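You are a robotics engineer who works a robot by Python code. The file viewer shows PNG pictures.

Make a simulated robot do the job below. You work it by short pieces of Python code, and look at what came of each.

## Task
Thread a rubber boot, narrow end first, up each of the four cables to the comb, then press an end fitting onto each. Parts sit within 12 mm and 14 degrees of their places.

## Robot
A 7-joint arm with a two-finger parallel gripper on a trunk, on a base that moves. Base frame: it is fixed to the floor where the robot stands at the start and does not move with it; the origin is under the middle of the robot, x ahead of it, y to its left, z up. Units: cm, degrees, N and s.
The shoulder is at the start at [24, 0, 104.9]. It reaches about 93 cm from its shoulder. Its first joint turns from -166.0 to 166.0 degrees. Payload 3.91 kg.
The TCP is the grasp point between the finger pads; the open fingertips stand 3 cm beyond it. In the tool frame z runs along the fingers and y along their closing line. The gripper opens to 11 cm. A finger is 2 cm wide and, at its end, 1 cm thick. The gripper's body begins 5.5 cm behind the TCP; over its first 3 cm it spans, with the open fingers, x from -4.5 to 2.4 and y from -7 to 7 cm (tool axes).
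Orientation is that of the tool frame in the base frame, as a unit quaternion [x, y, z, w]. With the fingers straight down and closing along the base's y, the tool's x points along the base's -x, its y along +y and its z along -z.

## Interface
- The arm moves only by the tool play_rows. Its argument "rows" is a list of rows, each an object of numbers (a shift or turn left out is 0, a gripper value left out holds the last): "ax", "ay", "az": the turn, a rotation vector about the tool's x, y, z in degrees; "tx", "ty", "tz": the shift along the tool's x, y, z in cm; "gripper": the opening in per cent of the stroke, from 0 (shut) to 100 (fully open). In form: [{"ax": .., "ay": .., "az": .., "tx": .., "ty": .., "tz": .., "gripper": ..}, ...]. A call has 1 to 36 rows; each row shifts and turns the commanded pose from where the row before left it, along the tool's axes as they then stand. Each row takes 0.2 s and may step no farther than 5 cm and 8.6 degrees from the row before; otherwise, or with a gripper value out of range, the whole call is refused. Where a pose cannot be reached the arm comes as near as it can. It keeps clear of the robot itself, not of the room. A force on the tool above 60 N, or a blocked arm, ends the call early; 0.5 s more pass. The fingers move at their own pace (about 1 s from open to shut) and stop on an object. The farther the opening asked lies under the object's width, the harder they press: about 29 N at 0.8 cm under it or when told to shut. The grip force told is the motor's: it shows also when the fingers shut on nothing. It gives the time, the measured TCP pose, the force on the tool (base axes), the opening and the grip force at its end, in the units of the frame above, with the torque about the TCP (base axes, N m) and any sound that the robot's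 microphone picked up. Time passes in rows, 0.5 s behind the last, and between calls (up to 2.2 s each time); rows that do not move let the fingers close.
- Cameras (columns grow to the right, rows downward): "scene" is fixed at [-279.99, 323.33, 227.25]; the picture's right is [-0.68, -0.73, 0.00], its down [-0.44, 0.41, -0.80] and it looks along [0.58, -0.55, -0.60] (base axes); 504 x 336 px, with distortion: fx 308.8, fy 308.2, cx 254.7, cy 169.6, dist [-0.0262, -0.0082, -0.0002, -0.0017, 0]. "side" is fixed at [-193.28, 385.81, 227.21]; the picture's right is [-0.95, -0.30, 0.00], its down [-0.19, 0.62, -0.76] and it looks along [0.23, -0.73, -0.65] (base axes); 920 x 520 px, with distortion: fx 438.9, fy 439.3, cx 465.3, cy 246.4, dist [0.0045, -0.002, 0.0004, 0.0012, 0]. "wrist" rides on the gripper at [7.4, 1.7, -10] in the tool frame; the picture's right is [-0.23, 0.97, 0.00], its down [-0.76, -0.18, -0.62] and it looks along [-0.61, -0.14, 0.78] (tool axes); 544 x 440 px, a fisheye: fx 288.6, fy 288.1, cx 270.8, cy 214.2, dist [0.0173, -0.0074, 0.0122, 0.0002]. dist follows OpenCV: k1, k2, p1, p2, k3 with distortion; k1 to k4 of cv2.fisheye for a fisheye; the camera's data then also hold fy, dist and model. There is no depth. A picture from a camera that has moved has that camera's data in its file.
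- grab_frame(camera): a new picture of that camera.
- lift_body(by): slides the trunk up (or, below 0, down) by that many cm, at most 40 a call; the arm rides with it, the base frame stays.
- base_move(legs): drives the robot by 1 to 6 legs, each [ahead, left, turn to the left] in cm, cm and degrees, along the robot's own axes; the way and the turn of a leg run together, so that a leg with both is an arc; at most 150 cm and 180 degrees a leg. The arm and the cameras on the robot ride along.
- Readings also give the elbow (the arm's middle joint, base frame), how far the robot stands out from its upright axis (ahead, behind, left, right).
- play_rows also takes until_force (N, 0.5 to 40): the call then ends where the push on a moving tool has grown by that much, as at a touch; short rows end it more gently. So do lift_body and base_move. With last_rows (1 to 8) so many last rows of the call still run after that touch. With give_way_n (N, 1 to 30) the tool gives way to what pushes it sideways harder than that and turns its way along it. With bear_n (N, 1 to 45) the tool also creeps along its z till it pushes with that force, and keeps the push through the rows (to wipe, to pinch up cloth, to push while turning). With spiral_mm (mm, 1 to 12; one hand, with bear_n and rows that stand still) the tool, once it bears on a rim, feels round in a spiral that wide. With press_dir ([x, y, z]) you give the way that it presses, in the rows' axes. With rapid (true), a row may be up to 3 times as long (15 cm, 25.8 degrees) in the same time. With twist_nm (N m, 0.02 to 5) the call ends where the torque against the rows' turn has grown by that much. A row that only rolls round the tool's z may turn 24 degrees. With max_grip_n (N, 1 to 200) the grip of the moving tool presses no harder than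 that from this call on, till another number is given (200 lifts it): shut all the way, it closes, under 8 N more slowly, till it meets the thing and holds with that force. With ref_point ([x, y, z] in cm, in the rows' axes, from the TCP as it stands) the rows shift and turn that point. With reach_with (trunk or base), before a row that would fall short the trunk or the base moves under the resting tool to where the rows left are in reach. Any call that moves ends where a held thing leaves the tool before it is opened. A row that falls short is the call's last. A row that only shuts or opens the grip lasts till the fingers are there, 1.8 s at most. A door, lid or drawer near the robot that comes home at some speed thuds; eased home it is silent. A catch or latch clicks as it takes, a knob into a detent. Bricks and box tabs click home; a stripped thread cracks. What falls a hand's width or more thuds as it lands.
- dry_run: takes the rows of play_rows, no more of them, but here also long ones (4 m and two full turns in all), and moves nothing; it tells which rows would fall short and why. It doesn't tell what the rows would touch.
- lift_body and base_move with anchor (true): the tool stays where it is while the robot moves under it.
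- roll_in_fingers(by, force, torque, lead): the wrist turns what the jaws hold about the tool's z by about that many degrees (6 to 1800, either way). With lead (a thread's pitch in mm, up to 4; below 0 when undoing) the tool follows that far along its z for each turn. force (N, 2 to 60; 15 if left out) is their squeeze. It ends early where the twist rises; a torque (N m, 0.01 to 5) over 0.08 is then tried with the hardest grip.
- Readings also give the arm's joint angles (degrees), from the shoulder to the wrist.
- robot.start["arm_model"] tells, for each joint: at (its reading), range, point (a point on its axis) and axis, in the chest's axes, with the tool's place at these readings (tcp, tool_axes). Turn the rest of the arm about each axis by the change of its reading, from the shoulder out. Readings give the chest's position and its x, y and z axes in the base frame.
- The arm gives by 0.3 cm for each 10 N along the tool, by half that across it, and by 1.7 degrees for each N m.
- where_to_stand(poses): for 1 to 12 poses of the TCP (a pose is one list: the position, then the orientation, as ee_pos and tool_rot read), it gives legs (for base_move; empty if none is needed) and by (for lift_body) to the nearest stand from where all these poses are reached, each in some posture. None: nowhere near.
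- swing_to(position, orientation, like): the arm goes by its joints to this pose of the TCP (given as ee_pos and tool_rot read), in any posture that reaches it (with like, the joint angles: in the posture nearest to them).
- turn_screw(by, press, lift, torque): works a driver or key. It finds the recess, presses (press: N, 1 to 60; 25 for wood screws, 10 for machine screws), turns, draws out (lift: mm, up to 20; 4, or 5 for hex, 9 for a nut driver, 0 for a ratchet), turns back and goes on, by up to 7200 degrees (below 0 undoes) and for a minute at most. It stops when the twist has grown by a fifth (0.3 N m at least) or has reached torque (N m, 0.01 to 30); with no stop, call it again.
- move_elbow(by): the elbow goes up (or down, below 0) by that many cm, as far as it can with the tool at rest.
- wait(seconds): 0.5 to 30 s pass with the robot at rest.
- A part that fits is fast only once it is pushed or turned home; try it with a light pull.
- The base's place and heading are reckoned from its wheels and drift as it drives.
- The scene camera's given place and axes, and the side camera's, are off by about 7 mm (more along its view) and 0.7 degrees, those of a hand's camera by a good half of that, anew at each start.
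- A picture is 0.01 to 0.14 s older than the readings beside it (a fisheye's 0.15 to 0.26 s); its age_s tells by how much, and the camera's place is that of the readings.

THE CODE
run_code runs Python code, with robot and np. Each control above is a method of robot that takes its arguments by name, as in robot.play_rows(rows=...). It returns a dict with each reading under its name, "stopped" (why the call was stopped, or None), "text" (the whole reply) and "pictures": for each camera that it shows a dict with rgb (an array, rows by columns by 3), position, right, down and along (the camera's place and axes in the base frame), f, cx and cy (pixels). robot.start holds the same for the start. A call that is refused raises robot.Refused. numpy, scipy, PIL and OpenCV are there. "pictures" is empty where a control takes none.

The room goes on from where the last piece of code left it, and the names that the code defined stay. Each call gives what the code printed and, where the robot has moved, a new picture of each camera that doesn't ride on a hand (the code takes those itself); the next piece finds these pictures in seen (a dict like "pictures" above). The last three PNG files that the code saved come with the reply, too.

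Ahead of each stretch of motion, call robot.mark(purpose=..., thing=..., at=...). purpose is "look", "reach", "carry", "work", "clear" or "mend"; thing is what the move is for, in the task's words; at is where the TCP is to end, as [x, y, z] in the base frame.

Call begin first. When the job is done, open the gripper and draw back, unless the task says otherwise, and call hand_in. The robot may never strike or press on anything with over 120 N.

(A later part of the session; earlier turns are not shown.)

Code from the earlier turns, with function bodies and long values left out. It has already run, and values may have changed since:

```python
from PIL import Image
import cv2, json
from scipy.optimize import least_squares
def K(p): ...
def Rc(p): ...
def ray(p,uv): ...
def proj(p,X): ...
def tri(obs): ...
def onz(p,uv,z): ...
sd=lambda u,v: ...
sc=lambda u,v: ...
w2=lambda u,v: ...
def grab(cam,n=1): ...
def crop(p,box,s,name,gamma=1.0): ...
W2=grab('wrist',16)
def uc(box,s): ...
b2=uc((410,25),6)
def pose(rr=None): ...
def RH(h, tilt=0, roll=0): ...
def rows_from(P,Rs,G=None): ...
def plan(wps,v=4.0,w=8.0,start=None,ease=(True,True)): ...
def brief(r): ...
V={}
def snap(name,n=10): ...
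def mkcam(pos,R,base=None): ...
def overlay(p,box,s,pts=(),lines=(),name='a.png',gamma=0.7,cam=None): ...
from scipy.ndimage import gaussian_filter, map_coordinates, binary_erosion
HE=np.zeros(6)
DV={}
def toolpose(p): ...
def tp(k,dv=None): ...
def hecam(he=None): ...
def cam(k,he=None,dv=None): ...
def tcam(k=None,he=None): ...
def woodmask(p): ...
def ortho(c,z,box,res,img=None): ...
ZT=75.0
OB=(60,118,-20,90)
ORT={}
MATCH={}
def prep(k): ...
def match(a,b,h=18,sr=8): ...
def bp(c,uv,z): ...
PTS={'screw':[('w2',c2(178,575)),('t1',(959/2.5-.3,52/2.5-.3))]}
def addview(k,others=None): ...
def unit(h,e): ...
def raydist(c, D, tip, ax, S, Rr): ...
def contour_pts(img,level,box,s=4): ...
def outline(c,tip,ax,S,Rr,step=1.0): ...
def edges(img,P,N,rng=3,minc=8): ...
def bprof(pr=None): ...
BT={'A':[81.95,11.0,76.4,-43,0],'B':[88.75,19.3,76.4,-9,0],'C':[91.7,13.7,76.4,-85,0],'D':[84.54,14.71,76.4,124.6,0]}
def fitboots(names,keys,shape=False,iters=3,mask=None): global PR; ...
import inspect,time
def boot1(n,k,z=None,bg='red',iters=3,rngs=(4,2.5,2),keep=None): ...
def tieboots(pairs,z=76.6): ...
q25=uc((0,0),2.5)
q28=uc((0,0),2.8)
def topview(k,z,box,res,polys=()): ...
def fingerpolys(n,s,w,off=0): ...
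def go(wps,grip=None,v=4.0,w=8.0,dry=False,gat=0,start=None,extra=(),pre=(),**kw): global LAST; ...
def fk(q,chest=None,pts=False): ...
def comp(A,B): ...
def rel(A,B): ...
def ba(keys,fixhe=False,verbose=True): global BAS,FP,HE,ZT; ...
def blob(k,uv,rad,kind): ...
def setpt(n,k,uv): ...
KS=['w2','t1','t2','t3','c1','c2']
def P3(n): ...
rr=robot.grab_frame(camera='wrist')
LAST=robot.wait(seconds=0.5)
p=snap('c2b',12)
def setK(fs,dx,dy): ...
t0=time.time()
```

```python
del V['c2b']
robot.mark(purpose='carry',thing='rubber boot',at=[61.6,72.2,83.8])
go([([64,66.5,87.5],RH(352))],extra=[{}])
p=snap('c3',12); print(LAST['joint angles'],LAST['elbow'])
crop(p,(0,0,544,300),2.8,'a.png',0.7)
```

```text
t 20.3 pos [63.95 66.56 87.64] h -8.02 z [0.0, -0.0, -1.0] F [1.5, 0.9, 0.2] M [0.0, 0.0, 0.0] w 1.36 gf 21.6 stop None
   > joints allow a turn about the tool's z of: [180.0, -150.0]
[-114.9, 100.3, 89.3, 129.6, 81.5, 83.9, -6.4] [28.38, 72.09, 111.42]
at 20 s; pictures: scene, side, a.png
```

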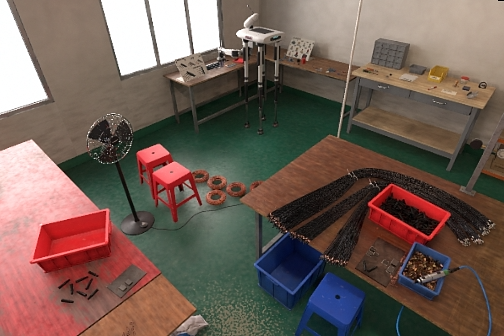

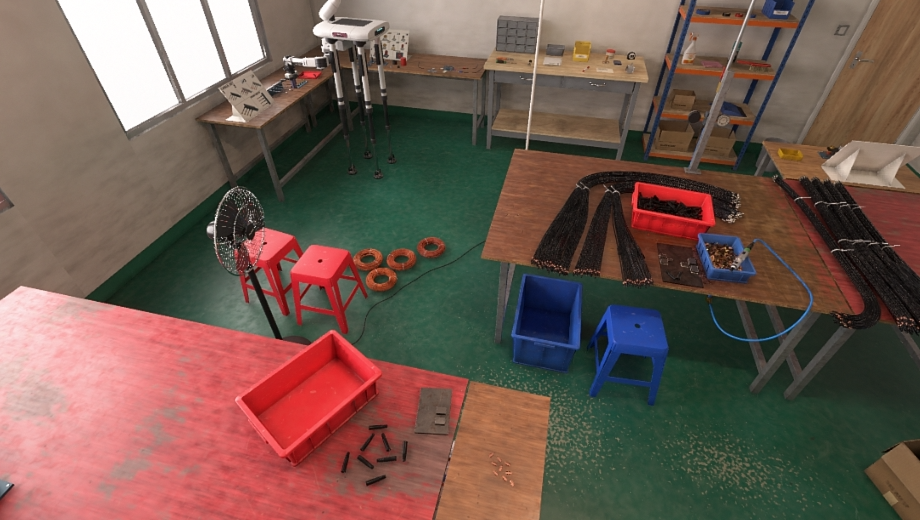

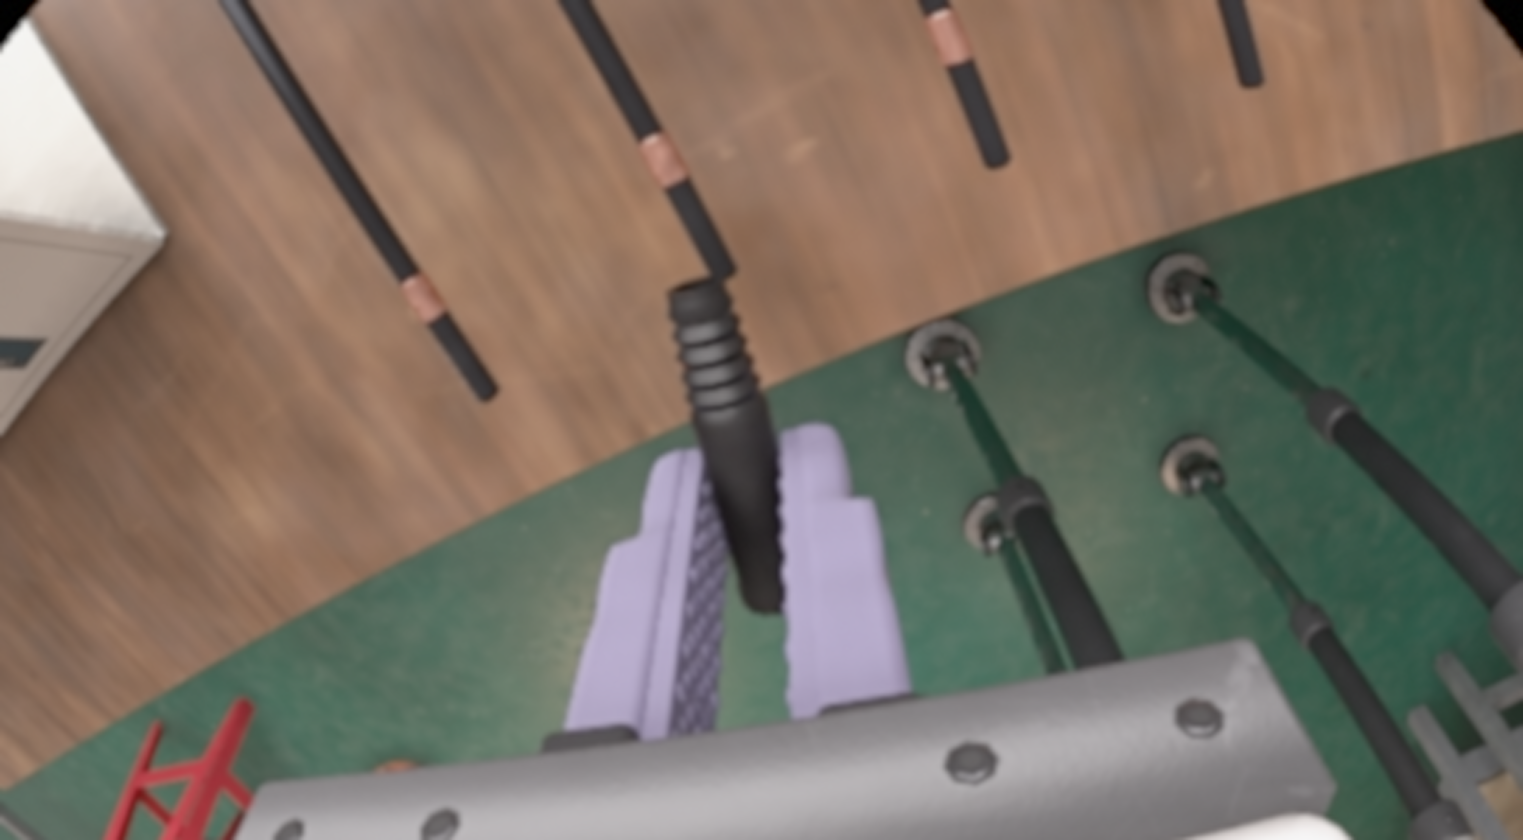

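```python
CAX=unit(4.5,3)
def prof(img,P): return map_coordinates(img,[P[...,1],P[...,0]],order=3,mode='nearest')
def peak(t,g):
    k=g.argmax(); w=np.clip(g-0.6*g[k],0,None); w[np.abs(t-t[k])>1.6]=0
    return (w*t).sum()/w.sum() if w.sum()>0 else np.nan
def xsec(img,q,n,rpx,srch=2.0):
    t=np.arange(-rpx-srch-1,rpx+srch+1,0.1); g=np.gradient(prof(img,q+t[:,None]*n),0.1)
    gl=np.where(np.abs(t+rpx)<srch+.8,-g,0); gr=np.where(np.abs(t-rpx)<srch+.8,g,0)
    a,b=peak(t,gl),peak(t,gr); return (a+b)/2,b-a,min(gl.max(),gr.max())
inimg=lambda q,m=3:m<q[0]<543-m and m<q[1]<439-m
def cablefeat(k,i,tipuv=None,tip=None,do='eb',verbose=True,store=True):
    c=cam(k); img=V[k]['rgb'][...,0].astype(float)
    tip=onz(c,tipuv,81.5) if tipuv is not None else (P3('e%d'%i) if tip is None else tip)
    def frame(s):
        q,q2=proj(c,[tip+CAX*s,tip+CAX*(s+.1)]); u=q2-q; sc=np.linalg.norm(u)*10; u/=np.linalg.norm(u)
        return q,u,np.array([-u[1],u[0]]),0.25*288/np.linalg.norm(tip+CAX*s-c['position']),sc
    co=np.zeros(2)
    for srch in (3.5,1.2):
        S=[]
        for s in np.r_[np.arange(0.5,1.9,0.2),np.arange(3.9,6.6,0.3)]:
            q,u,n,rp,sc=frame(s); o0=np.polyval(co,s)
            if not(inimg(q+n*(rp+1),1) and inimg(q-n*(rp+1),1)): continue
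            o,w,gm=xsec(img,q+n*o0,n,rp,srch)
            if gm>10 and abs(w-2*rp)<2: S.append((s,o+o0,w/rp*.25))
        S=np.array(S)
        if len(S)<4: print(k,i,'none'); return
        co=np.polyfit(S[:,0],S[:,1],1) if np.ptp(S[:,0])>2 else np.array([0,S[:,1].mean()])
    def along(s,sg,rng=0.35):
        q,u,n,rp,sc=frame(s); q=q+n*np.polyval(co,s); t=np.arange(-rng*sc-1,rng*sc+1,0.1)
        if not inimg(q,3): return np.nan
        v=np.mean([prof(img,q+n*e*rp+t[:,None]*u) for e in(-.25,0,.25)],0); return s+peak(t,sg*np.gradient(v))/sc
    def cot(s):
        d=tip+CAX*s-c['position']; d/=np.linalg.norm(d); x=d@CAX; return x/np.sqrt(1-x*x)
    out={}
    if 'e' in do: out['e']=along(0,-1)+0.24*abs(cot(0))-0.25/frame(0)[4]
    if 'b' in do:
        a,b=along(2.3,1),along(3.4,-1); out['b']=(a+b)/2-0.26*cot(2.85)
    for n_,s in out.items():
        if np.isfinite(s) and store:
            q,u,n,rp,sc=frame(s); setpt(n_+str(i),k,q+n*np.polyval(co,s))
    if verbose: print(k,i,'dia %.3f'%S[:,2].mean(),co,{a:round(float(b),2) for a,b in out.items()})
for k,i,uv,do in [('w2',1,b2(352,128),'eb'),('w2',2,b2(570,109),'eb'),('w2',3,b2(757,100),'eb'),('c1',1,q28(1404,345),'eb'),('c1',2,q28(1477,437),'eb'),('c2',1,q25(938,236),'eb'),('c2',2,q25(869,427),'eb'),
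   ('c3',1,q28(1252,85),'e'),('c3',2,q28(997,164),'eb'),('c3',3,q28(724,272),'eb'),('c3',4,q28(488,396),'eb')]:
    cablefeat(k,i,uv,do=do)
PTS['b3']=[q for q in PTS['b3'] if q[0]!='c1']
addview('c3',['w2','c1','c2'])
KS.append('c3'); ba(KS)
def showcab():
    for i in '1234':
        for n in 'eb':
            o=PTS[n+i]
            if len(o)>1: X,e=tri([(cam(k),uv) for k,uv in o]); print(n+i,X,np.abs(e).max(1),end=' ')
            else: print(n+i,onz(cam(o[0][0]),o[0][1],81.45),end=' ')
        print()
showcab()
```

```text
w2 1 dia 0.546 [0.19 0.03] {'e': -0.05, 'b': 2.75}
w2 2 dia 0.550 [0.22 0.13] {'e': -0.03, 'b': 2.79}
w2 3 dia 0.569 [ 0.22 -0.15] {'e': -0.05, 'b': 2.76}
c1 1 dia 0.569 [0.38 0.01] {'e': -0.11, 'b': 2.76}
c1 2 dia 0.556 [0.36 0.05] {'e': -0.13, 'b': 2.74}
c2 1 dia 0.557 [0.07 0.04] {'e': -0.02, 'b': 2.88}
c2 2 dia 0.560 [0.   0.25] {'e': -0.01, 'b': 2.89}
c3 1 none
c3 2 dia 0.613 [0.   0.18] {'e': -0.03, 'b': 2.88}
c3 3 dia 0.604 [ 0.02 -0.06] {'e': -0.12, 'b': 2.8}
c3 4 dia 0.594 [0.3  0.79] {'e': -0.06, 'b': 2.87}
{'w2': 1, 'c1': 0, 'c2': 0}
HE [ 0.47  0.2  -0.77  0.42 -0.16 -0.52] ZT 76.15 FP [1.   0.12] sd [0.04 0.03 0.05 0.09 0.11 0.11 0.09 0.02 0.02]
rms [1.18, 0.39, 0.69, 0.62]
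w2 [0.05 0.08 0.02 0.05 0.13 0.18]
t1 [ 0.    0.13 -0.06  0.08 -0.03  0.11]
t2 [-0.09  0.04  0.15  0.05  0.14  1.11]
t3 [ 0.06 -0.09  0.1   0.01  0.06 -0.04]
c1 [-0.08 -0.29 -0.12  0.1  -0.3  -0.28]
c2 [ 0.12  0.01 -0.08  0.   -0.06 -0.04]
c3 [-0.06  0.13 -0.06  0.06  0.04  0.12]
last sd [0.06 0.07 0.07 0.15 0.15 0.23]
e1 [68.19 53.95 81.52] [0.4 0.3 0.1] b1 [71.02 54.2  81.49] [0.4 0.4 0.2] 
e2 [67.69 60.04 81.52] [0.2 0.2 0.3 0. ] b2 [70.54 60.27 81.55] [0.2 0.4 0.4 0.4] 
e3 [67.16 66.16 81.54] [0.1 0.3] b3 [70.01 66.42 81.5 ] [0.1 0.1] 
e4 [66.57 72.35 81.45] b4 [69.47 72.6  81.45]
at 20 s; pictures: none, as the robot has not moved
```

```python
def cableline(i,keys):
    tip=P3('e%d'%i); out=[]
    for s in np.arange(4.5,19.5,1.5):
        X0=tip+unit(4.8,0)*s+[0,0,0.3*s/20]; A=[];b=[]
        for k in keys:
            c=cam(k); q,q2=proj(c,[X0,X0+unit(4.8,0)*.1]); u=(q2-q)/np.linalg.norm(q2-q); n=np.array([-u[1],u[0]]); rp=.28*288/np.linalg.norm(X0-c['position'])
            if not inimg(q): continue
            o,w,gm=xsec(V[k]['rgb'][...,0].astype(float),q,n,rp,3)
            if gm<8 or abs(w-2*rp)>1.3: continue
            A.append([(proj(c,X0+e*.1)-q)@n*10 for e in(unit(94.8,0),np.array([0,0,1.]))]); b.append(o)
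        if len(A)>=2: out.append(np.r_[s,np.linalg.lstsq(np.array(A),np.array(b),rcond=None)[0]+[0,0.3*s/20],len(A)])
    return np.array(out)
print(cableline(1,['w2','c1','c2']).T);print(cableline(2,['w2','c1','c2']).T)
for n in 'ABCD':
    a,b=P3(n+'0'),P3(n+'1'); d=a-b; BT[n]=np.r_[a,np.degrees(np.arctan2(d[1],d[0])),0]; print(n,a,b,np.linalg.norm(d))
fitboots(list('ABCD'),['t1','t2','t3'],shape=True,iters=2)
```

```text
[[ 4.5   6.    7.5   9.   10.5  12.  ]
 [ 0.   -0.    0.01 -0.    0.    0.  ]
 [-0.04 -0.04 -0.08 -0.08 -0.08 -0.08]
 [ 3.    3.    3.    2.    2.    2.  ]]
[[ 4.5   6.    7.5   9.   10.5  12.  ]
 [-0.42  0.1  -0.01  0.04  0.04  0.07]
 [ 0.34 -0.1  -0.03 -0.08 -0.09 -0.1 ]
 [ 3.    2.    2.    3.    3.    2.  ]]
A [81.71 11.48 77.21] [76.99 15.83 77.24] 6.425178239131816
B [88.32 19.73 77.23] [81.92 20.7  77.38] 6.477684147532219
C [91.26 14.34 77.42] [90.55 20.64 77.32] 6.3424315461612615
D [84.32 15.09 77.16] [87.88  9.87 77.38] 6.3208030261740715
rms 0.2844475761848777 [6.44 0.5  0.62 0.69 0.77]
A [ 81.71  11.46  77.16 -42.93  -0.95]
B [88.34 19.72 77.17 -8.56 -0.02]
C [ 91.4   14.25  77.19 -82.74  -0.16]
D [ 84.31  15.13  77.18 124.07  -1.22]
at 20 s; pictures: none, as the robot has not moved
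```

```python
def inhand(k,b0,z0,zs=0.04,show=None):
    c=tcam(k); b=np.array(b0,float); im=V[k]['rgb'][...,0].astype(float)
    for rng in (5,2.5,2):
        P,N=outline(c,b[:3],unit(*b[3:]),*bprof())
        Q,ok=edges(im,P,N,rng=rng,minc=10); ok&=P[:,1]<148
        D=ray(c,Q[ok]); f=lambda x:np.r_[raydist(c,D,x[:3],unit(x[3],0),*bprof())+0.25,(x[2]-z0)/zs*3,x[3]/1.0]
        x0=b[:4].copy(); s=least_squares(lambda d:f(x0+d-1),np.ones(4),loss='soft_l1',f_scale=0.6,diff_step=3e-3,max_nfev=12); b[:4]=x0+s.x-1
    return b,round(float(np.sqrt((s.fun**2).mean())),2)
t,R=tp('t3'); print(R.inv().apply(BT['D'][:3]-t), V['t4']['tp'][0]-V['t3']['tp'][0])
for k in ('t4','c1','c2','c3'): print(k,inhand(k,[4.3,0,2.25,0,0],2.26))
HB=inhand('c2',[4.3,0,2.25,0,0],2.26)[0]
CAX=unit(4.8,0)
RB=RH(4.8)
tgt=np.array([66.58,72.33,81.52])-CAX*0.7-RB.apply(HB[:3]); print(tgt)
go([(tgt+[0.2,-2.0,2.0],RH(0)),(tgt,RB)],v=2.5,start=tp('c3'),extra=[{}])
p=snap('d1',12); print(LAST['joint angles'],LAST['elbow'])
crop(p,(0,0,544,300),2.8,'a.png',0.7)
```

```text
[ 4.37 -0.17  2.25] [-0.02 -0.01  0.01]
t4 (array([ 4.37, -0.03,  2.26, -0.34,  0.  ]), 0.45)
c1 (array([ 4.37, -0.04,  2.26, -0.36,  0.  ]), 0.5)
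c2 (array([ 4.38, -0.05,  2.25, -0.55,  0.  ]), 0.66)
c3 (array([ 4.38, -0.03,  2.26, -0.08,  0.  ]), 0.59)
[61.52 71.86 83.77]
t 22.1 pos [61.68 71.71 83.77] h 4.59 z [-0.002, -0.004, -1.0] F [0.2, 0.2, 0.3] M [0.02, 0.0, 0.0] w 1.36 gf 20.7 stop None
   > joints allow a turn about the tool's z of: [10.0, -60.0]
[-117.4, 107.6, 100.6, 124.5, 80.6, 71.7, -8.6] [27.17, 70.64, 115.14]
at 22 s; pictures: scene, side, a.png
```

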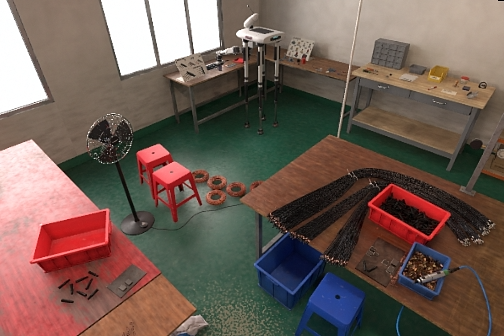

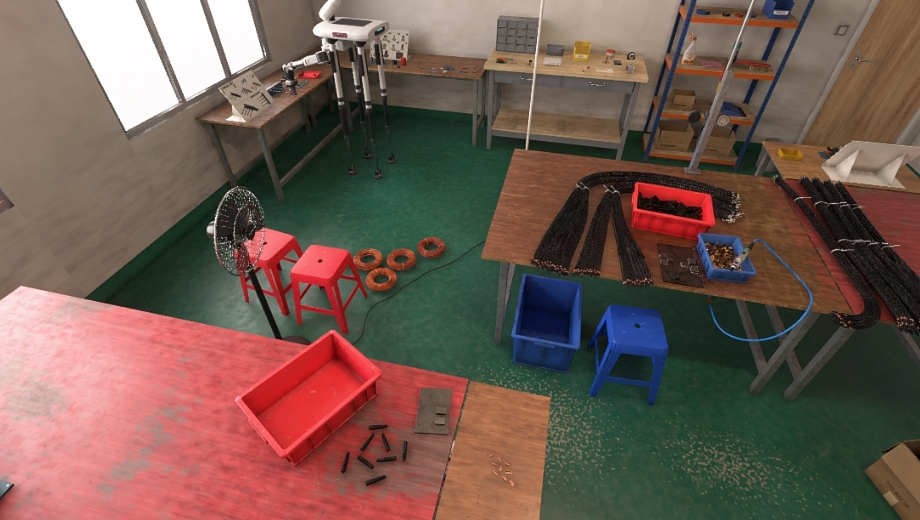

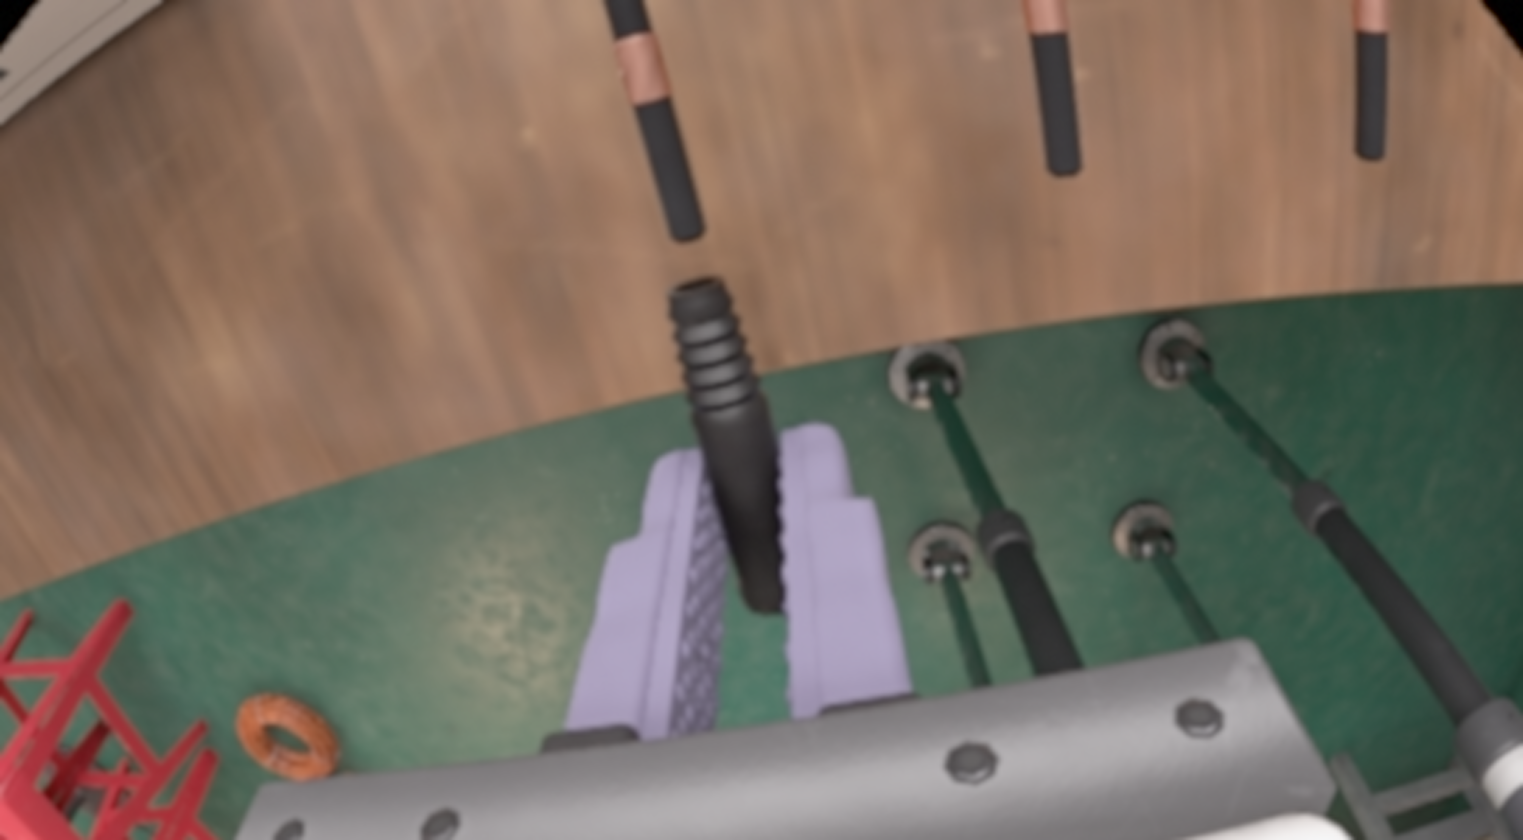

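```python
cablefeat('d1',4,q28(687,237)); cablefeat('d1',3,do='e'); cablefeat('d1',2,do='e')
addview('d1',['w2','c2','c3']); KS.append('d1'); ba(KS); showcab()
def offs(k,i,hb):
    t,R=tp(k); e=R.inv().apply(P3('e%d'%i)-t)
    uv=[q[1] for q in PTS['e%d'%i] if q[0]==k]
    if uv: print('direct',onz(tcam(),uv[0],e[2])-hb[:3])
    print('tip rel. mouth',e-hb[:3],'axis in tool',np.round(R.inv().apply(CAX),3).tolist()); return e-hb[:3],R.inv().apply(CAX)
HB,e=inhand('d1',HB,2.26); print(HB,e); offs('d1',4,HB)
crop(V['d1'],(205,50,295,150),10,'a.png',0.6)
print(robot.dry_run(rows=[{'tx':2}]*11)['text'])
```

```text
d1 4 none
d1 3 none
d1 2 none
{'w2': 0, 'c2': 0, 'c3': 13}
HE [ 0.46  0.2  -0.76  0.42 -0.13 -0.51] ZT 76.14 FP [1.   0.11] sd [0.04 0.03 0.05 0.09 0.11 0.11 0.08 0.02 0.02]
rms [1.15, 0.39, 0.69, 0.62]
t1 [ 0.    0.13 -0.06  0.07 -0.03  0.1 ]
t2 [-0.09  0.04  0.15  0.03  0.13  1.11]
t3 [ 0.05 -0.09  0.09  0.    0.06 -0.04]
c1 [-0.08 -0.3  -0.12  0.1  -0.3  -0.29]
c2 [ 0.13  0.01 -0.08  0.   -0.07 -0.04]
c3 [-0.04  0.15 -0.12 -0.07  0.03  0.06]
d1 [-0.04 -0.02  0.08  0.11 -0.02  0.06]
last sd [0.06 0.06 0.07 0.14 0.14 0.24]
e1 [68.2  53.96 81.5 ] [0.4 0.3 0.1] b1 [71.04 54.21 81.47] [0.4 0.4 0.2] 
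e2 [67.71 60.05 81.5 ] [0.2 0.2 0.3 0. ] b2 [70.56 60.28 81.53] [0.2 0.4 0.4 0.4] 
e3 [67.18 66.16 81.52] [0.1 0.2] b3 [70.03 66.42 81.48] [0.1 0.2] 
e4 [66.62 72.32 81.45] b4 [69.5  72.57 81.45] 
[ 4.37 -0.03  2.26 -0.19  0.  ] 0.52
tip rel. mouth [  9.94  20.49 -38.6 ] axis in tool [1.0, -0.003, -0.001]
every row is in reach
at 22 s; pictures: scene, side, a.png
```

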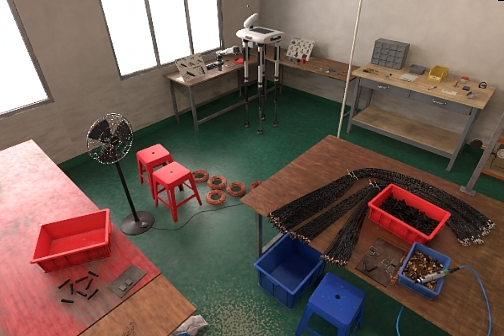

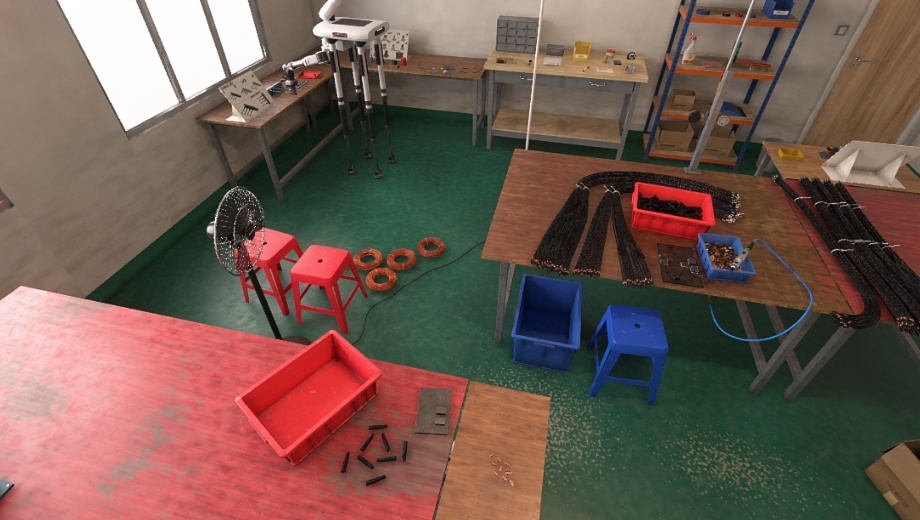

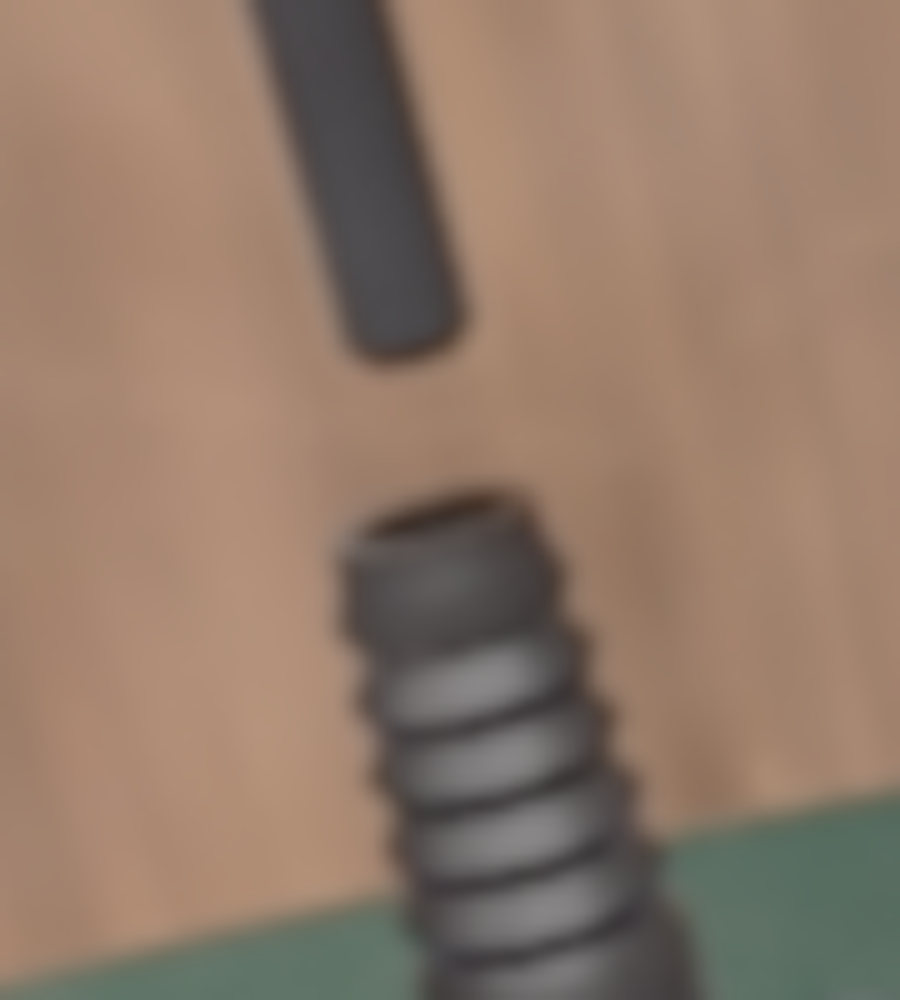

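```python
def cablefeat(k,i,tipuv=None,tip=None,do='eb',verbose=True,store=True):
    c=cam(k); img=V[k]['rgb'][...,0].astype(float); RC_=0.295
    tip=onz(c,tipuv,81.5) if tipuv is not None else (P3('e%d'%i) if tip is None else tip)
    def frame(s):
        q,q2=proj(c,[tip+CAX*s,tip+CAX*(s+.1)]); u=q2-q; sc=np.linalg.norm(u)*10; u/=np.linalg.norm(u)
        return q,u,np.array([-u[1],u[0]]),RC_*288/np.linalg.norm(tip+CAX*s-c['position']),sc
    co=np.zeros(2)
    for srch in (3.5,1.2):
        S=[]
        for s in np.r_[np.arange(0.5,1.9,0.2),np.arange(3.9,6.6,0.3)]:
            q,u,n,rp,sc=frame(s); o0=np.polyval(co,s)
            if not(inimg(q+n*(rp+1),1) and inimg(q-n*(rp+1),1)): continue
            o,w,gm=xsec(img,q+n*o0,n,rp,srch)
            if gm>10 and abs(w-2*rp)<2: S.append((s,o+o0,w/rp*RC_))
        S=np.array(S)
        if len(S)<4: print(k,i,'none'); return
        co=np.polyfit(S[:,0],S[:,1],1) if np.ptp(S[:,0])>2 else np.array([0,S[:,1].mean()])
    def along(s,sg,rng=0.35):
        q,u,n,rp,sc=frame(s); q=q+n*np.polyval(co,s); t=np.arange(-rng*sc-1,rng*sc+1,0.1)
        if not inimg(q,3): return np.nan
        v=np.mean([prof(img,q+n*e*rp+t[:,None]*u) for e in(-.25,0,.25)],0); return s+peak(t,sg*np.gradient(v))/sc
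    def cot(s):
        d=tip+CAX*s-c['position']; d/=np.linalg.norm(d); x=d@CAX; return x/np.sqrt(1-x*x)
    out={}
    if 'e' in do: out['e']=along(0,-1)+0.28*abs(cot(0))-0.25/frame(0)[4]
    if 'b' in do:
        a,b=along(2.3,1),along(3.4,-1); out['b']=(a+b)/2-0.3*cot(2.85)
    ret={}
    for n_,s in out.items():
        if np.isfinite(s):
            q,u,n,rp,sc=frame(s); ret[n_]=q+n*np.polyval(co,s)
            if store: setpt(n_+str(i),k,ret[n_])
    if verbose: print(k,i,'dia %.3f'%S[:,2].mean(),co,{a:round(float(b),2) for a,b in out.items()})
    return ret
for k,i in [('w2',1),('w2',2),('w2',3),('c1',1),('c1',2),('c2',1),('c2',2),('c3',1),('c3',2),('c3',3)]: cablefeat(k,i,verbose=False)
cablefeat('c3',4,q28(488,396))
cablefeat('d1',4,q28(687,237)); cablefeat('d1',3,do='e'); cablefeat('d1',2,do='e')
ba(KS); showcab(); offs('d1',4,HB)
```

```text
c3 4 dia 0.593 [-0.03  0.81] {'e': -0.06, 'b': 2.82}
d1 4 dia 0.628 [0.   0.86] {'e': -0.04, 'b': 2.86}
d1 3 none
d1 2 dia 0.650 [0.   4.67] {'e': 0.06}
HE [ 0.46  0.21 -0.76  0.45 -0.13 -0.47] ZT 76.14 FP [1.   0.12] sd [0.04 0.03 0.05 0.09 0.11 0.11 0.08 0.02 0.02]
rms [1.12, 0.41, 0.69, 0.59]
t1 [ 0.    0.13 -0.05  0.1  -0.03  0.08]
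t2 [-0.1   0.04  0.15  0.05  0.13  1.09]
t3 [ 0.05 -0.09  0.09  0.01  0.05 -0.06]
c1 [-0.06 -0.29 -0.1   0.14 -0.28 -0.29]
c2 [ 0.14 -0.   -0.04 -0.   -0.07  0.1 ]
c3 [-0.01  0.09 -0.09 -0.05  0.09  0.03]
d1 [-0.08  0.03 -0.04  0.2  -0.05 -0.11]
last sd [0.05 0.06 0.05 0.13 0.14 0.17]
e1 [68.25 53.91 81.62] [0.4 0.5 0.  0.2] b1 [71.05 54.19 81.53] [0.4 0.4 0.3] 
e2 [67.75 59.99 81.63] [0.2 0.4 0.  0.1 0.3] b2 [70.57 60.24 81.6 ] [0.2 0.4 0.2 0.2] 
e3 [67.23 66.08 81.64] [0.1 0.2] b3 [70.04 66.34 81.6 ] [0.1 0.3] 
e4 [66.81 72.   81.98] [0.2 0.4] b4 [69.58 72.22 82.01] [0. 0.] 
direct [ 0.9   0.21 -0.52]
tip rel. mouth [ 0.88  0.21 -0.52] axis in tool [1.0, -0.006, -0.0]
at 22 s; pictures: none, as the robot has not moved
```

```python
print(proj(cam('d1'),P3('e3')),q28(1064,172),proj(cam('d1'),P3('e2')),q28(1370,157))
print(cablefeat('d1',3,q28(1064,172),do='e')); print(cablefeat('d1',2,q28(1370,157),do='e'))
ba(KS); showcab(); offs('d1',4,HB)
Image.fromarray(np.vstack([overlay(V[k],np.array((100,0,544,160)),3.4,[[P3(n+i) for n in 'eb' for i in '1234']],cam=cam(k),name=None) for k in('c3','d1')])).save('a.png')
```

```text
[378.26  62.15] (379.67857142857144, 61.10714285714286) [488.42  56.17] (488.9642857142857, 55.75000000000001)
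d1 3 dia 0.626 [0.   0.24] {'e': -0.03}
{'e': array([379.99,  61.77])}
d1 2 dia 0.654 [ 0.   -0.21] {'e': -0.03}
{'e': array([488.73,  56.4 ])}
HE [ 0.46  0.21 -0.76  0.43 -0.14 -0.47] ZT 76.14 FP [1.   0.12] sd [0.04 0.03 0.05 0.09 0.11 0.11 0.08 0.02 0.02]
rms [1.12, 0.42, 0.69, 0.59]
t1 [-0.    0.13 -0.05  0.1  -0.03  0.05]
t2 [-0.1   0.04  0.15  0.05  0.14  1.06]
t3 [ 0.04 -0.09  0.09  0.01  0.06 -0.08]
c1 [-0.06 -0.29 -0.09  0.14 -0.3  -0.31]
c2 [ 0.14  0.   -0.04  0.01 -0.07  0.12]
c3 [-0.01  0.07 -0.1   0.01  0.1   0.07]
d1 [-0.09  0.04 -0.03  0.12 -0.05 -0.05]
last sd [0.05 0.06 0.05 0.13 0.14 0.16]
e1 [68.26 53.92 81.63] [0.5 0.5 0.  0.2] b1 [71.06 54.2  81.55] [0.4 0.4 0.3] 
e2 [67.76 59.99 81.65] [0.3 0.4 0.1 0.1 0.4] b2 [70.58 60.24 81.62] [0.3 0.5 0.2 0.3] 
e3 [67.25 66.04 81.71] [0.1 0.3 0.2] b3 [70.05 66.32 81.65] [0.1 0.2] 
e4 [66.78 72.03 81.89] [0.2 0.4] b4 [69.57 72.26 81.92] [0. 0.] 
direct [ 0.88  0.19 -0.42]
tip rel. mouth [ 0.87  0.2  -0.42] axis in tool [1.0, -0.005, -0.0]
at 22 s; pictures: a.png
```

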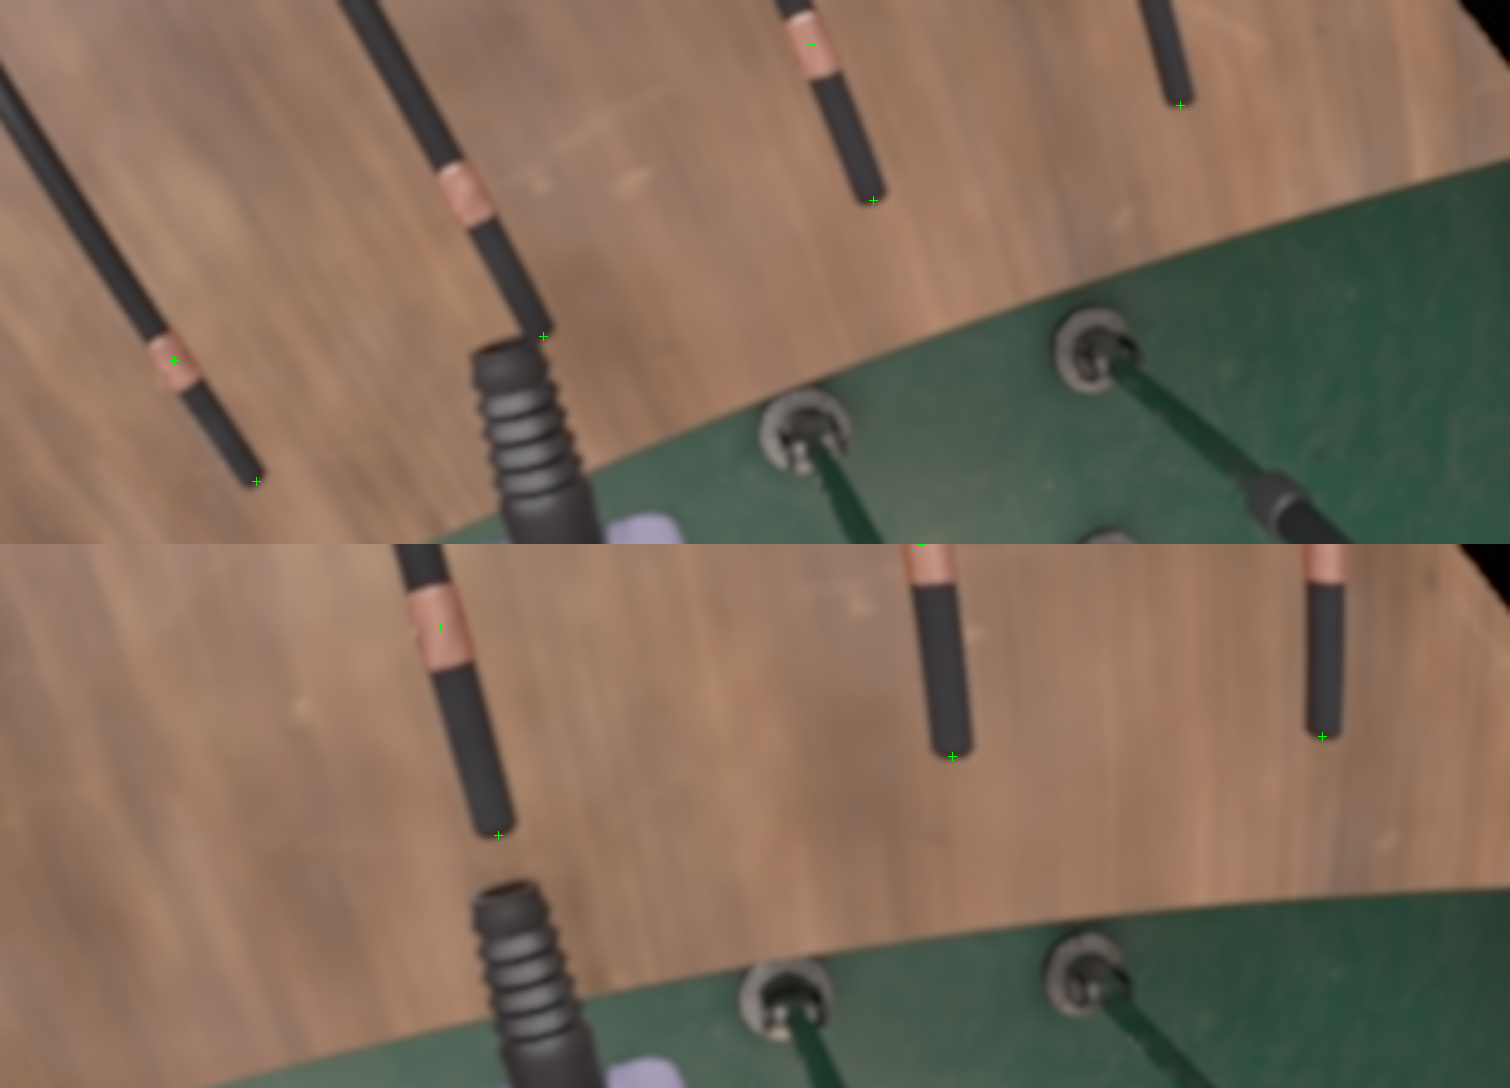

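```python
RES=0.06
def woodmask(p):
    a=gaussian_filter(p['rgb'].astype(float),(1,1,0)); R,G,B=a[...,0],a[...,1],a[...,2]
    m=(R>G*1.1)&(R<G*1.62)&(G>B*1.04)&(R>45)
    poly=np.array([(85,268),(120,272),(250,256),(440,222),(470,215),(500,290),(544,280),(544,440),(0,440),(40,330)],np.int32)
    mm=np.ones(m.shape,np.uint8); cv2.fillPoly(mm,[poly],0)
    for Pq in p.get('excl',[]): cv2.fillPoly(mm,[np.array(Pq,np.int32)],0)
    m&=mm>0
    return binary_erosion(m,iterations=3)
def prep(k):
    c=cam(k); wm=woodmask(V[k]).astype(np.float32)
    for i in range(4):
        e=np.array([68.24,53.93,81.6])+unit(94.8,0)*6.09*i
        for s in np.arange(0,20.4,0.25):
            X=e+CAX*s; q=proj(c,X)
            if (X-c['position'])@c['along']>0 and np.abs(q).max()<2000: cv2.circle(wm,(int(q[0]),int(q[1])),int(0.4*288/np.linalg.norm(X-c['position'])+4),0,-1)
    m=ortho(c,ZT,OB,RES,wm)>0.99
    xs=np.arange(OB[0],OB[1],RES)[:,None]; ys=np.arange(OB[2],OB[3],RES)[None,:]
    m&=xs>69.3-0.075*(ys+20); m&=(ys<80)|(xs<72)
    dist=np.sqrt((xs-c['position'][0])**2+(ys-c['position'][1])**2+(c['position'][2]-ZT)**2)
    gsd=dist**2/(c['position'][2]-ZT)/288; m&=gsd<0.28
    g=np.log(ortho(c,ZT,OB,RES,V[k]['rgb'].astype(np.float32)@np.array([.5,.4,.1],np.float32)).clip(5))
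    mf=m.astype(np.float32); gb=lambda a,s:cv2.GaussianBlur(a,(0,0),s/RES); nb=lambda s:gb(g*mf,s)/(gb(mf,s)+1e-6)
    ORT[k]=(((nb(0.13)-nb(0.45))*mf).astype(np.float32),binary_erosion(m,iterations=4))
def match(a,b,h=32,sr=9,thr=0.8):
    A,ma=ORT[a];B,mb=ORT[b]; m=ma&mb; out=[]; ca,cb=ORC[a],ORC[b]
    for i in range(h+sr,A.shape[0]-h-sr,33):
        for j in range(h+sr,A.shape[1]-h-sr,33):
            mm=m[i-h:i+h+1,j-h:j+h+1]; fr_=mm.mean()
            if fr_<0.4: continue
            M=ma[i-h:i+h+1,j-h:j+h+1].astype(np.float32); T=A[i-h:i+h+1,j-h:j+h+1]*M
            sl=np.s_[i-h-sr:i+h+sr+1,j-h-sr:j+h+sr+1]; Mb=mb[sl].astype(np.float32); Bb=B[sl]*Mb
            cc=lambda x,y:cv2.matchTemplate(x,y,cv2.TM_CCORR)
            c=cc(Bb,T)/np.sqrt(np.abs(cc(Bb*Bb,M)*cc(Mb,T*T))+1e-12)
            u,v=np.unravel_index(c.argmax(),c.shape)
            if c[u,v]<thr or min(u,v)<1 or max(u,v)>2*sr-1: continue
            q=c[u-1:u+2,v-1:v+2].astype(float); g=np.array([q[2,1]-q[0,1],q[1,2]-q[1,0]])/2
            hx=(q[2,2]+q[0,0]-q[0,2]-q[2,0])/4
            H=-np.array([[q[2,1]+q[0,1]-2*q[1,1],hx],[hx,q[1,2]+q[1,0]-2*q[1,1]]])
            if np.linalg.eigvalsh(H)[0]<=3e-5: continue
            d=np.linalg.solve(H,g)
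            if np.abs(d).max()>1.5: continue
            d+=np.array([u,v])-sr; ci,cj=np.array(np.nonzero(mm)).mean(1)-h
            Xa=np.array([OB[0]+(i+ci)*RES,OB[2]+(j+cj)*RES,ca['zt']]);Xb=Xa+np.r_[d*RES,cb['zt']-ca['zt']]
            cov=np.linalg.inv(H)*2*(1.01-c[u,v])/(14*fr_)*RES**2+np.eye(2)*0.012**2
            out.append((proj(ca,Xa),proj(cb,Xb),np.linalg.cholesky(np.linalg.inv(cov)).T))
    if len(out)>=3: MATCH[a,b]=[np.array(x) for x in zip(*out)]
    elif (a,b) in MATCH: del MATCH[a,b]
    return len(out)
ORC={}
def addview(k,others=None):
    prep(k); ORC[k]=dict(cam(k),zt=ZT); print(k,{o:match(o,k) for o in (others if others is not None else list(ORT)) if o!=k})
ORT.clear();MATCH.clear();t0=time.time()
for k in KS: addview(k)
ba(KS); showcab(); offs('d1',4,HB); print(time.time()-t0)
Image.fromarray(np.clip(np.hstack([ortho(cam(k),0,(-30,60,0,150),0.3).transpose(1,0,2) for k in('c2','c3','d1')])*1.8,0,255).astype(np.uint8)).resize((1350,750)).save('a.png')
```

```text
w2 {}
t1 {'w2': 142}
t2 {'w2': 67, 't1': 67}
t3 {'w2': 42, 't1': 44, 't2': 76}
c1 {'w2': 163, 't1': 72, 't2': 16, 't3': 8}
c2 {'w2': 45, 't1': 0, 't2': 0, 't3': 0, 'c1': 27}
c3 {'w2': 12, 't1': 0, 't2': 0, 't3': 0, 'c1': 0, 'c2': 22}
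d1 {'w2': 1, 't1': 0, 't2': 0, 't3': 0, 'c1': 0, 'c2': 3, 'c3': 58}
HE [ 0.42  0.25 -0.78  0.44 -0.01 -0.3 ] ZT 75.88 FP [0.99 0.12] sd [0.03 0.03 0.05 0.07 0.07 0.1  0.07 0.01 0.02]
rms [0.94, 0.26, 0.45, 0.5]
t1 [ 0.01  0.1  -0.09  0.06  0.01 -0.04]
t2 [-0.06 -0.04  0.08  0.08  0.07  1.03]
t3 [ 0.09 -0.16 -0.05  0.02  0.05 -0.14]
c1 [-0.12  0.03 -0.05  0.02 -0.2  -0.12]
c2 [ 0.09 -0.02  0.04  0.01 -0.02 -0.08]
c3 [ 0.01 -0.02 -0.08 -0.06 -0.02 -0.19]
d1 [-0.02 -0.07  0.13 -0.03  0.07 -0.05]
last sd [0.05 0.05 0.04 0.09 0.12 0.13]
e1 [68.25 53.89 81.91] [0.2 0.1 0.1 0.1] b1 [71.03 54.11 81.89] [0.  0.1 0. ] 
e2 [67.78 59.89 81.92] [0.1 0.1 0.  0.1 0.1] b2 [70.57 60.11 81.91] [0.  0.  0.1 0. ] 
e3 [67.32 65.9  81.93] [0.1 0.1 0.2] b3 [70.1  66.12 81.9 ] [0.  0.1] 
e4 [66.82 71.91 81.9 ] [0. 0.] b4 [69.63 72.13 81.91] [0. 0.] 
direct [ 0.84  0.2  -0.28]
tip rel. mouth [ 0.84  0.2  -0.28] axis in tool [1.0, -0.005, -0.003]
6.300430536270142
at 22 s; pictures: a.png
```

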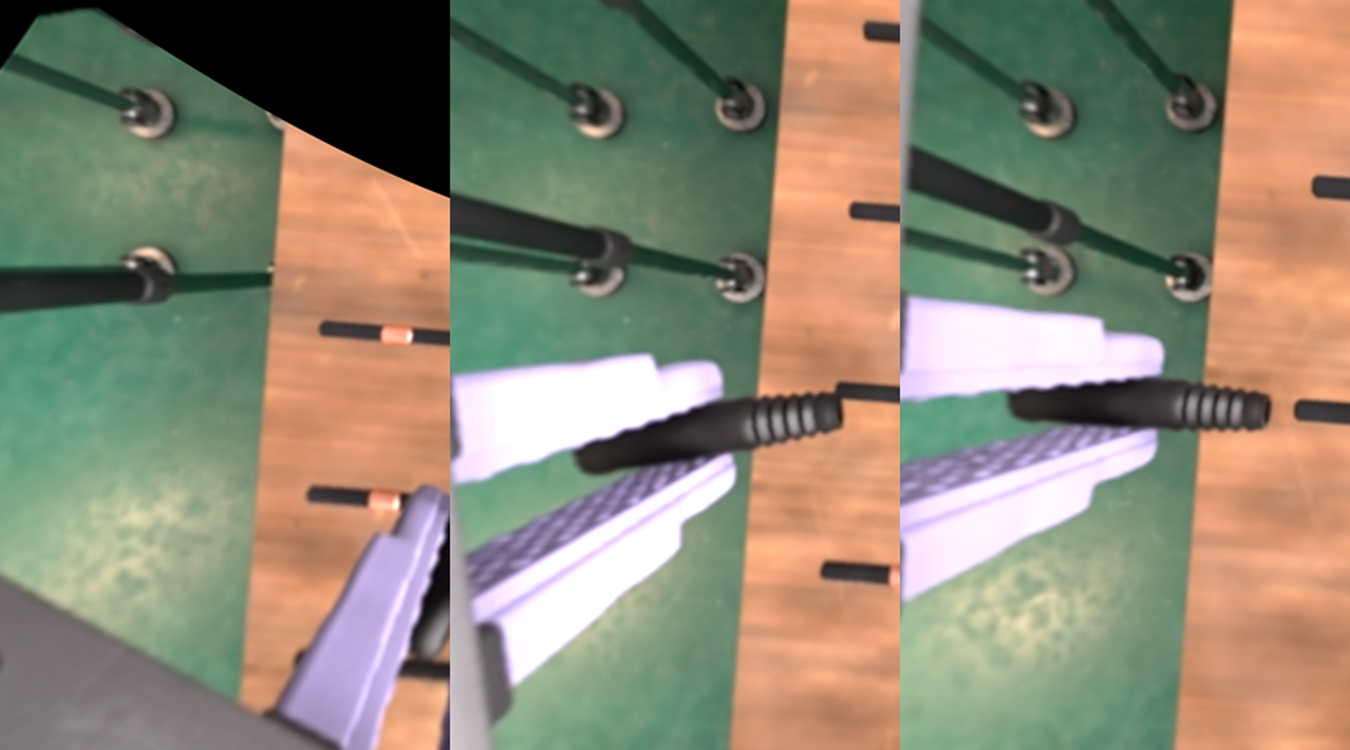

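```python
for n in 'ABCD':
    a,b=P3(n+'0'),P3(n+'1'); d=a-b; BT[n]=np.r_[a,np.degrees(np.arctan2(d[1],d[0])),0]; print(n,a,b,np.linalg.norm(d))
for n in ('sa','screw','sc','sd'): print(n,P3(n))
fitboots(list('ABCD'),['t1','t2','t3'],shape=True,iters=2)
t,R=tp('t3'); hz=R.inv().apply(BT['D'][:3]-t); print(t,hz)
EC={i:P3('e%d'%i) for i in (1,2,3,4)}; d=EC[4]-EC[1]; CH_=np.degrees(np.arctan2(d[1],d[0]))-90; print(CH_); CAX=unit(CH_,0)
HB,e=inhand('t4',HB,hz[2]); print(HB,e); print(inhand('t4',HB,hz[2],zs=3)); offs('d1',4,HB)
print(cableline(1,['w2','c1','c2']).T)
print('root',tri([(cam('w2'),b2(343,932)),(cam('c2'),q25(201,135))]),onz(cam('c2'),q25(203,135),81.9),onz(cam('c2'),q25(218,334),81.9),onz(cam('c2'),q25(244,491),81.9),onz(cam('c2'),q25(272,612),81.9))
```

```text
A [81.74 11.34 76.91] [76.99 15.78 76.97] 6.4991066949605205
B [88.53 19.64 76.77] [82.05 20.63 76.88] 6.558849028955303
C [91.56 14.1  76.87] [90.83 20.56 76.83] 6.508763650694817
D [84.4  14.98 76.86] [87.98  9.66 77.03] 6.4154106126254655
sa [77.71 29.85 76.49]
screw [80.69 30.08 76.59]
sc [76.58 45.16 76.38]
sd [79.56 45.36 76.48]
rms 0.29628604262267444 [6.53 0.51 0.62 0.69 0.78]
A [ 81.73  11.32  76.85 -43.28  -1.18]
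B [88.47 19.65 76.94 -8.88 -0.2 ]
C [ 91.57  14.08  76.84 -83.29   0.24]
D [ 84.39  15.01  76.84 123.8   -1.27]
[86.92 11.54 79.3 ] [ 4.31 -0.17  2.44]
4.525915043107958
[ 4.31 -0.02  2.44 -0.17  0.  ] 0.47
(array([ 4.31, -0.03,  2.45, -0.16,  0.  ]), 0.47)
direct [ 0.9   0.2  -0.46]
tip rel. mouth [ 0.9   0.2  -0.46] axis in tool [1.0, -0.0, -0.003]
[[ 4.5   6.    7.5   9.   10.5  12.  ]
 [-0.01 -0.02 -0.03 -0.03 -0.04 -0.05]
 [-0.03 -0.04 -0.06 -0.03 -0.03 -0.04]
 [ 3.    3.    3.    2.    2.    2.  ]]
root (array([87.95, 55.35, 82.5 ]), [array([-0. , -0.5]), array([-1.2, -0.1])]) [88.19 55.48 81.9 ] [87.74 61.62 81.9 ] [87.28 67.62 81.9 ] [86.83 73.69 81.9 ]
at 22 s; pictures: none, as the robot has not moved
```

```python
def locate(k,cabs,others=('c3','c2','d1')):
    addview(k,[o for o in others if o!=k]); ba([k],fixhe=True,verbose=False)
    for it in range(2):
        for i in cabs: cablefeat(k,i,tip=EC[i],verbose=it==1)
        ba([k],fixhe=True,verbose=it==1)
def offs(k,i,hb):
    t,R=tp(k); e=R.inv().apply(EC[i]-t)
    uv=[q[1] for q in PTS['e%d'%i] if q[0]==k]
    if uv: print('direct',onz(tcam(),uv[0],e[2])-hb[:3])
    print('tip rel. mouth',e-hb[:3],'axis in tool',np.round(R.inv().apply(CAX),3).tolist()); return e-hb[:3],R.inv().apply(CAX)
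def play(rows,**kw):
    global LAST
    LAST=robot.play_rows(rows=[{a:float(b) for a,b in q.items()} for q in rows],**kw); brief(LAST); return LAST
T_=lambda v:dict(tx=v[0],ty=v[1],tz=v[2])
robot.mark(purpose='work',thing='rubber boot onto the cable',at=[82.4,73.1,84.3])
play([T_([.15,.1,-.23])]*2+[{}])
snap('d2',12); locate('d2',[4,3,2]); o,ax=offs('d2',4,HB)
crop(V['d2'],(205,50,295,150),8,'a.png',0.6);
```

```text
t 22.9 pos [62.02 71.44 84.27] h 4.47 z [-0.004, -0.004, -1.0] F [0.9, 0.4, 0.3] M [-0.01, 0.02, -0.01] w 1.36 gf 22.4 stop None
   > joints allow a turn about the tool's z of: [30.0, -50.0]
d2 {'c3': 54, 'c2': 24, 'd1': 52}
d2 4 dia 0.611 [ 0.01 -0.03] {'e': 0.0, 'b': 2.82}
d2 3 dia 0.613 [ 0.   -0.13] {'e': -0.0, 'b': nan}
d2 2 dia 0.639 [0.   0.02] {'e': -0.0, 'b': nan}
rms [0.86, 0.26, 0.17, 0.0]
d2 [-0.18  0.14 -0.13  0.02  0.02  0.11]
last sd [0.01 0.01 0.01 0.03 0.08 0.03]
direct [ 0.71  0.12 -0.23]
tip rel. mouth [ 0.71  0.12 -0.23] axis in tool [1.0, 0.001, -0.004]
at 23 s; pictures: scene, side, a.png
```

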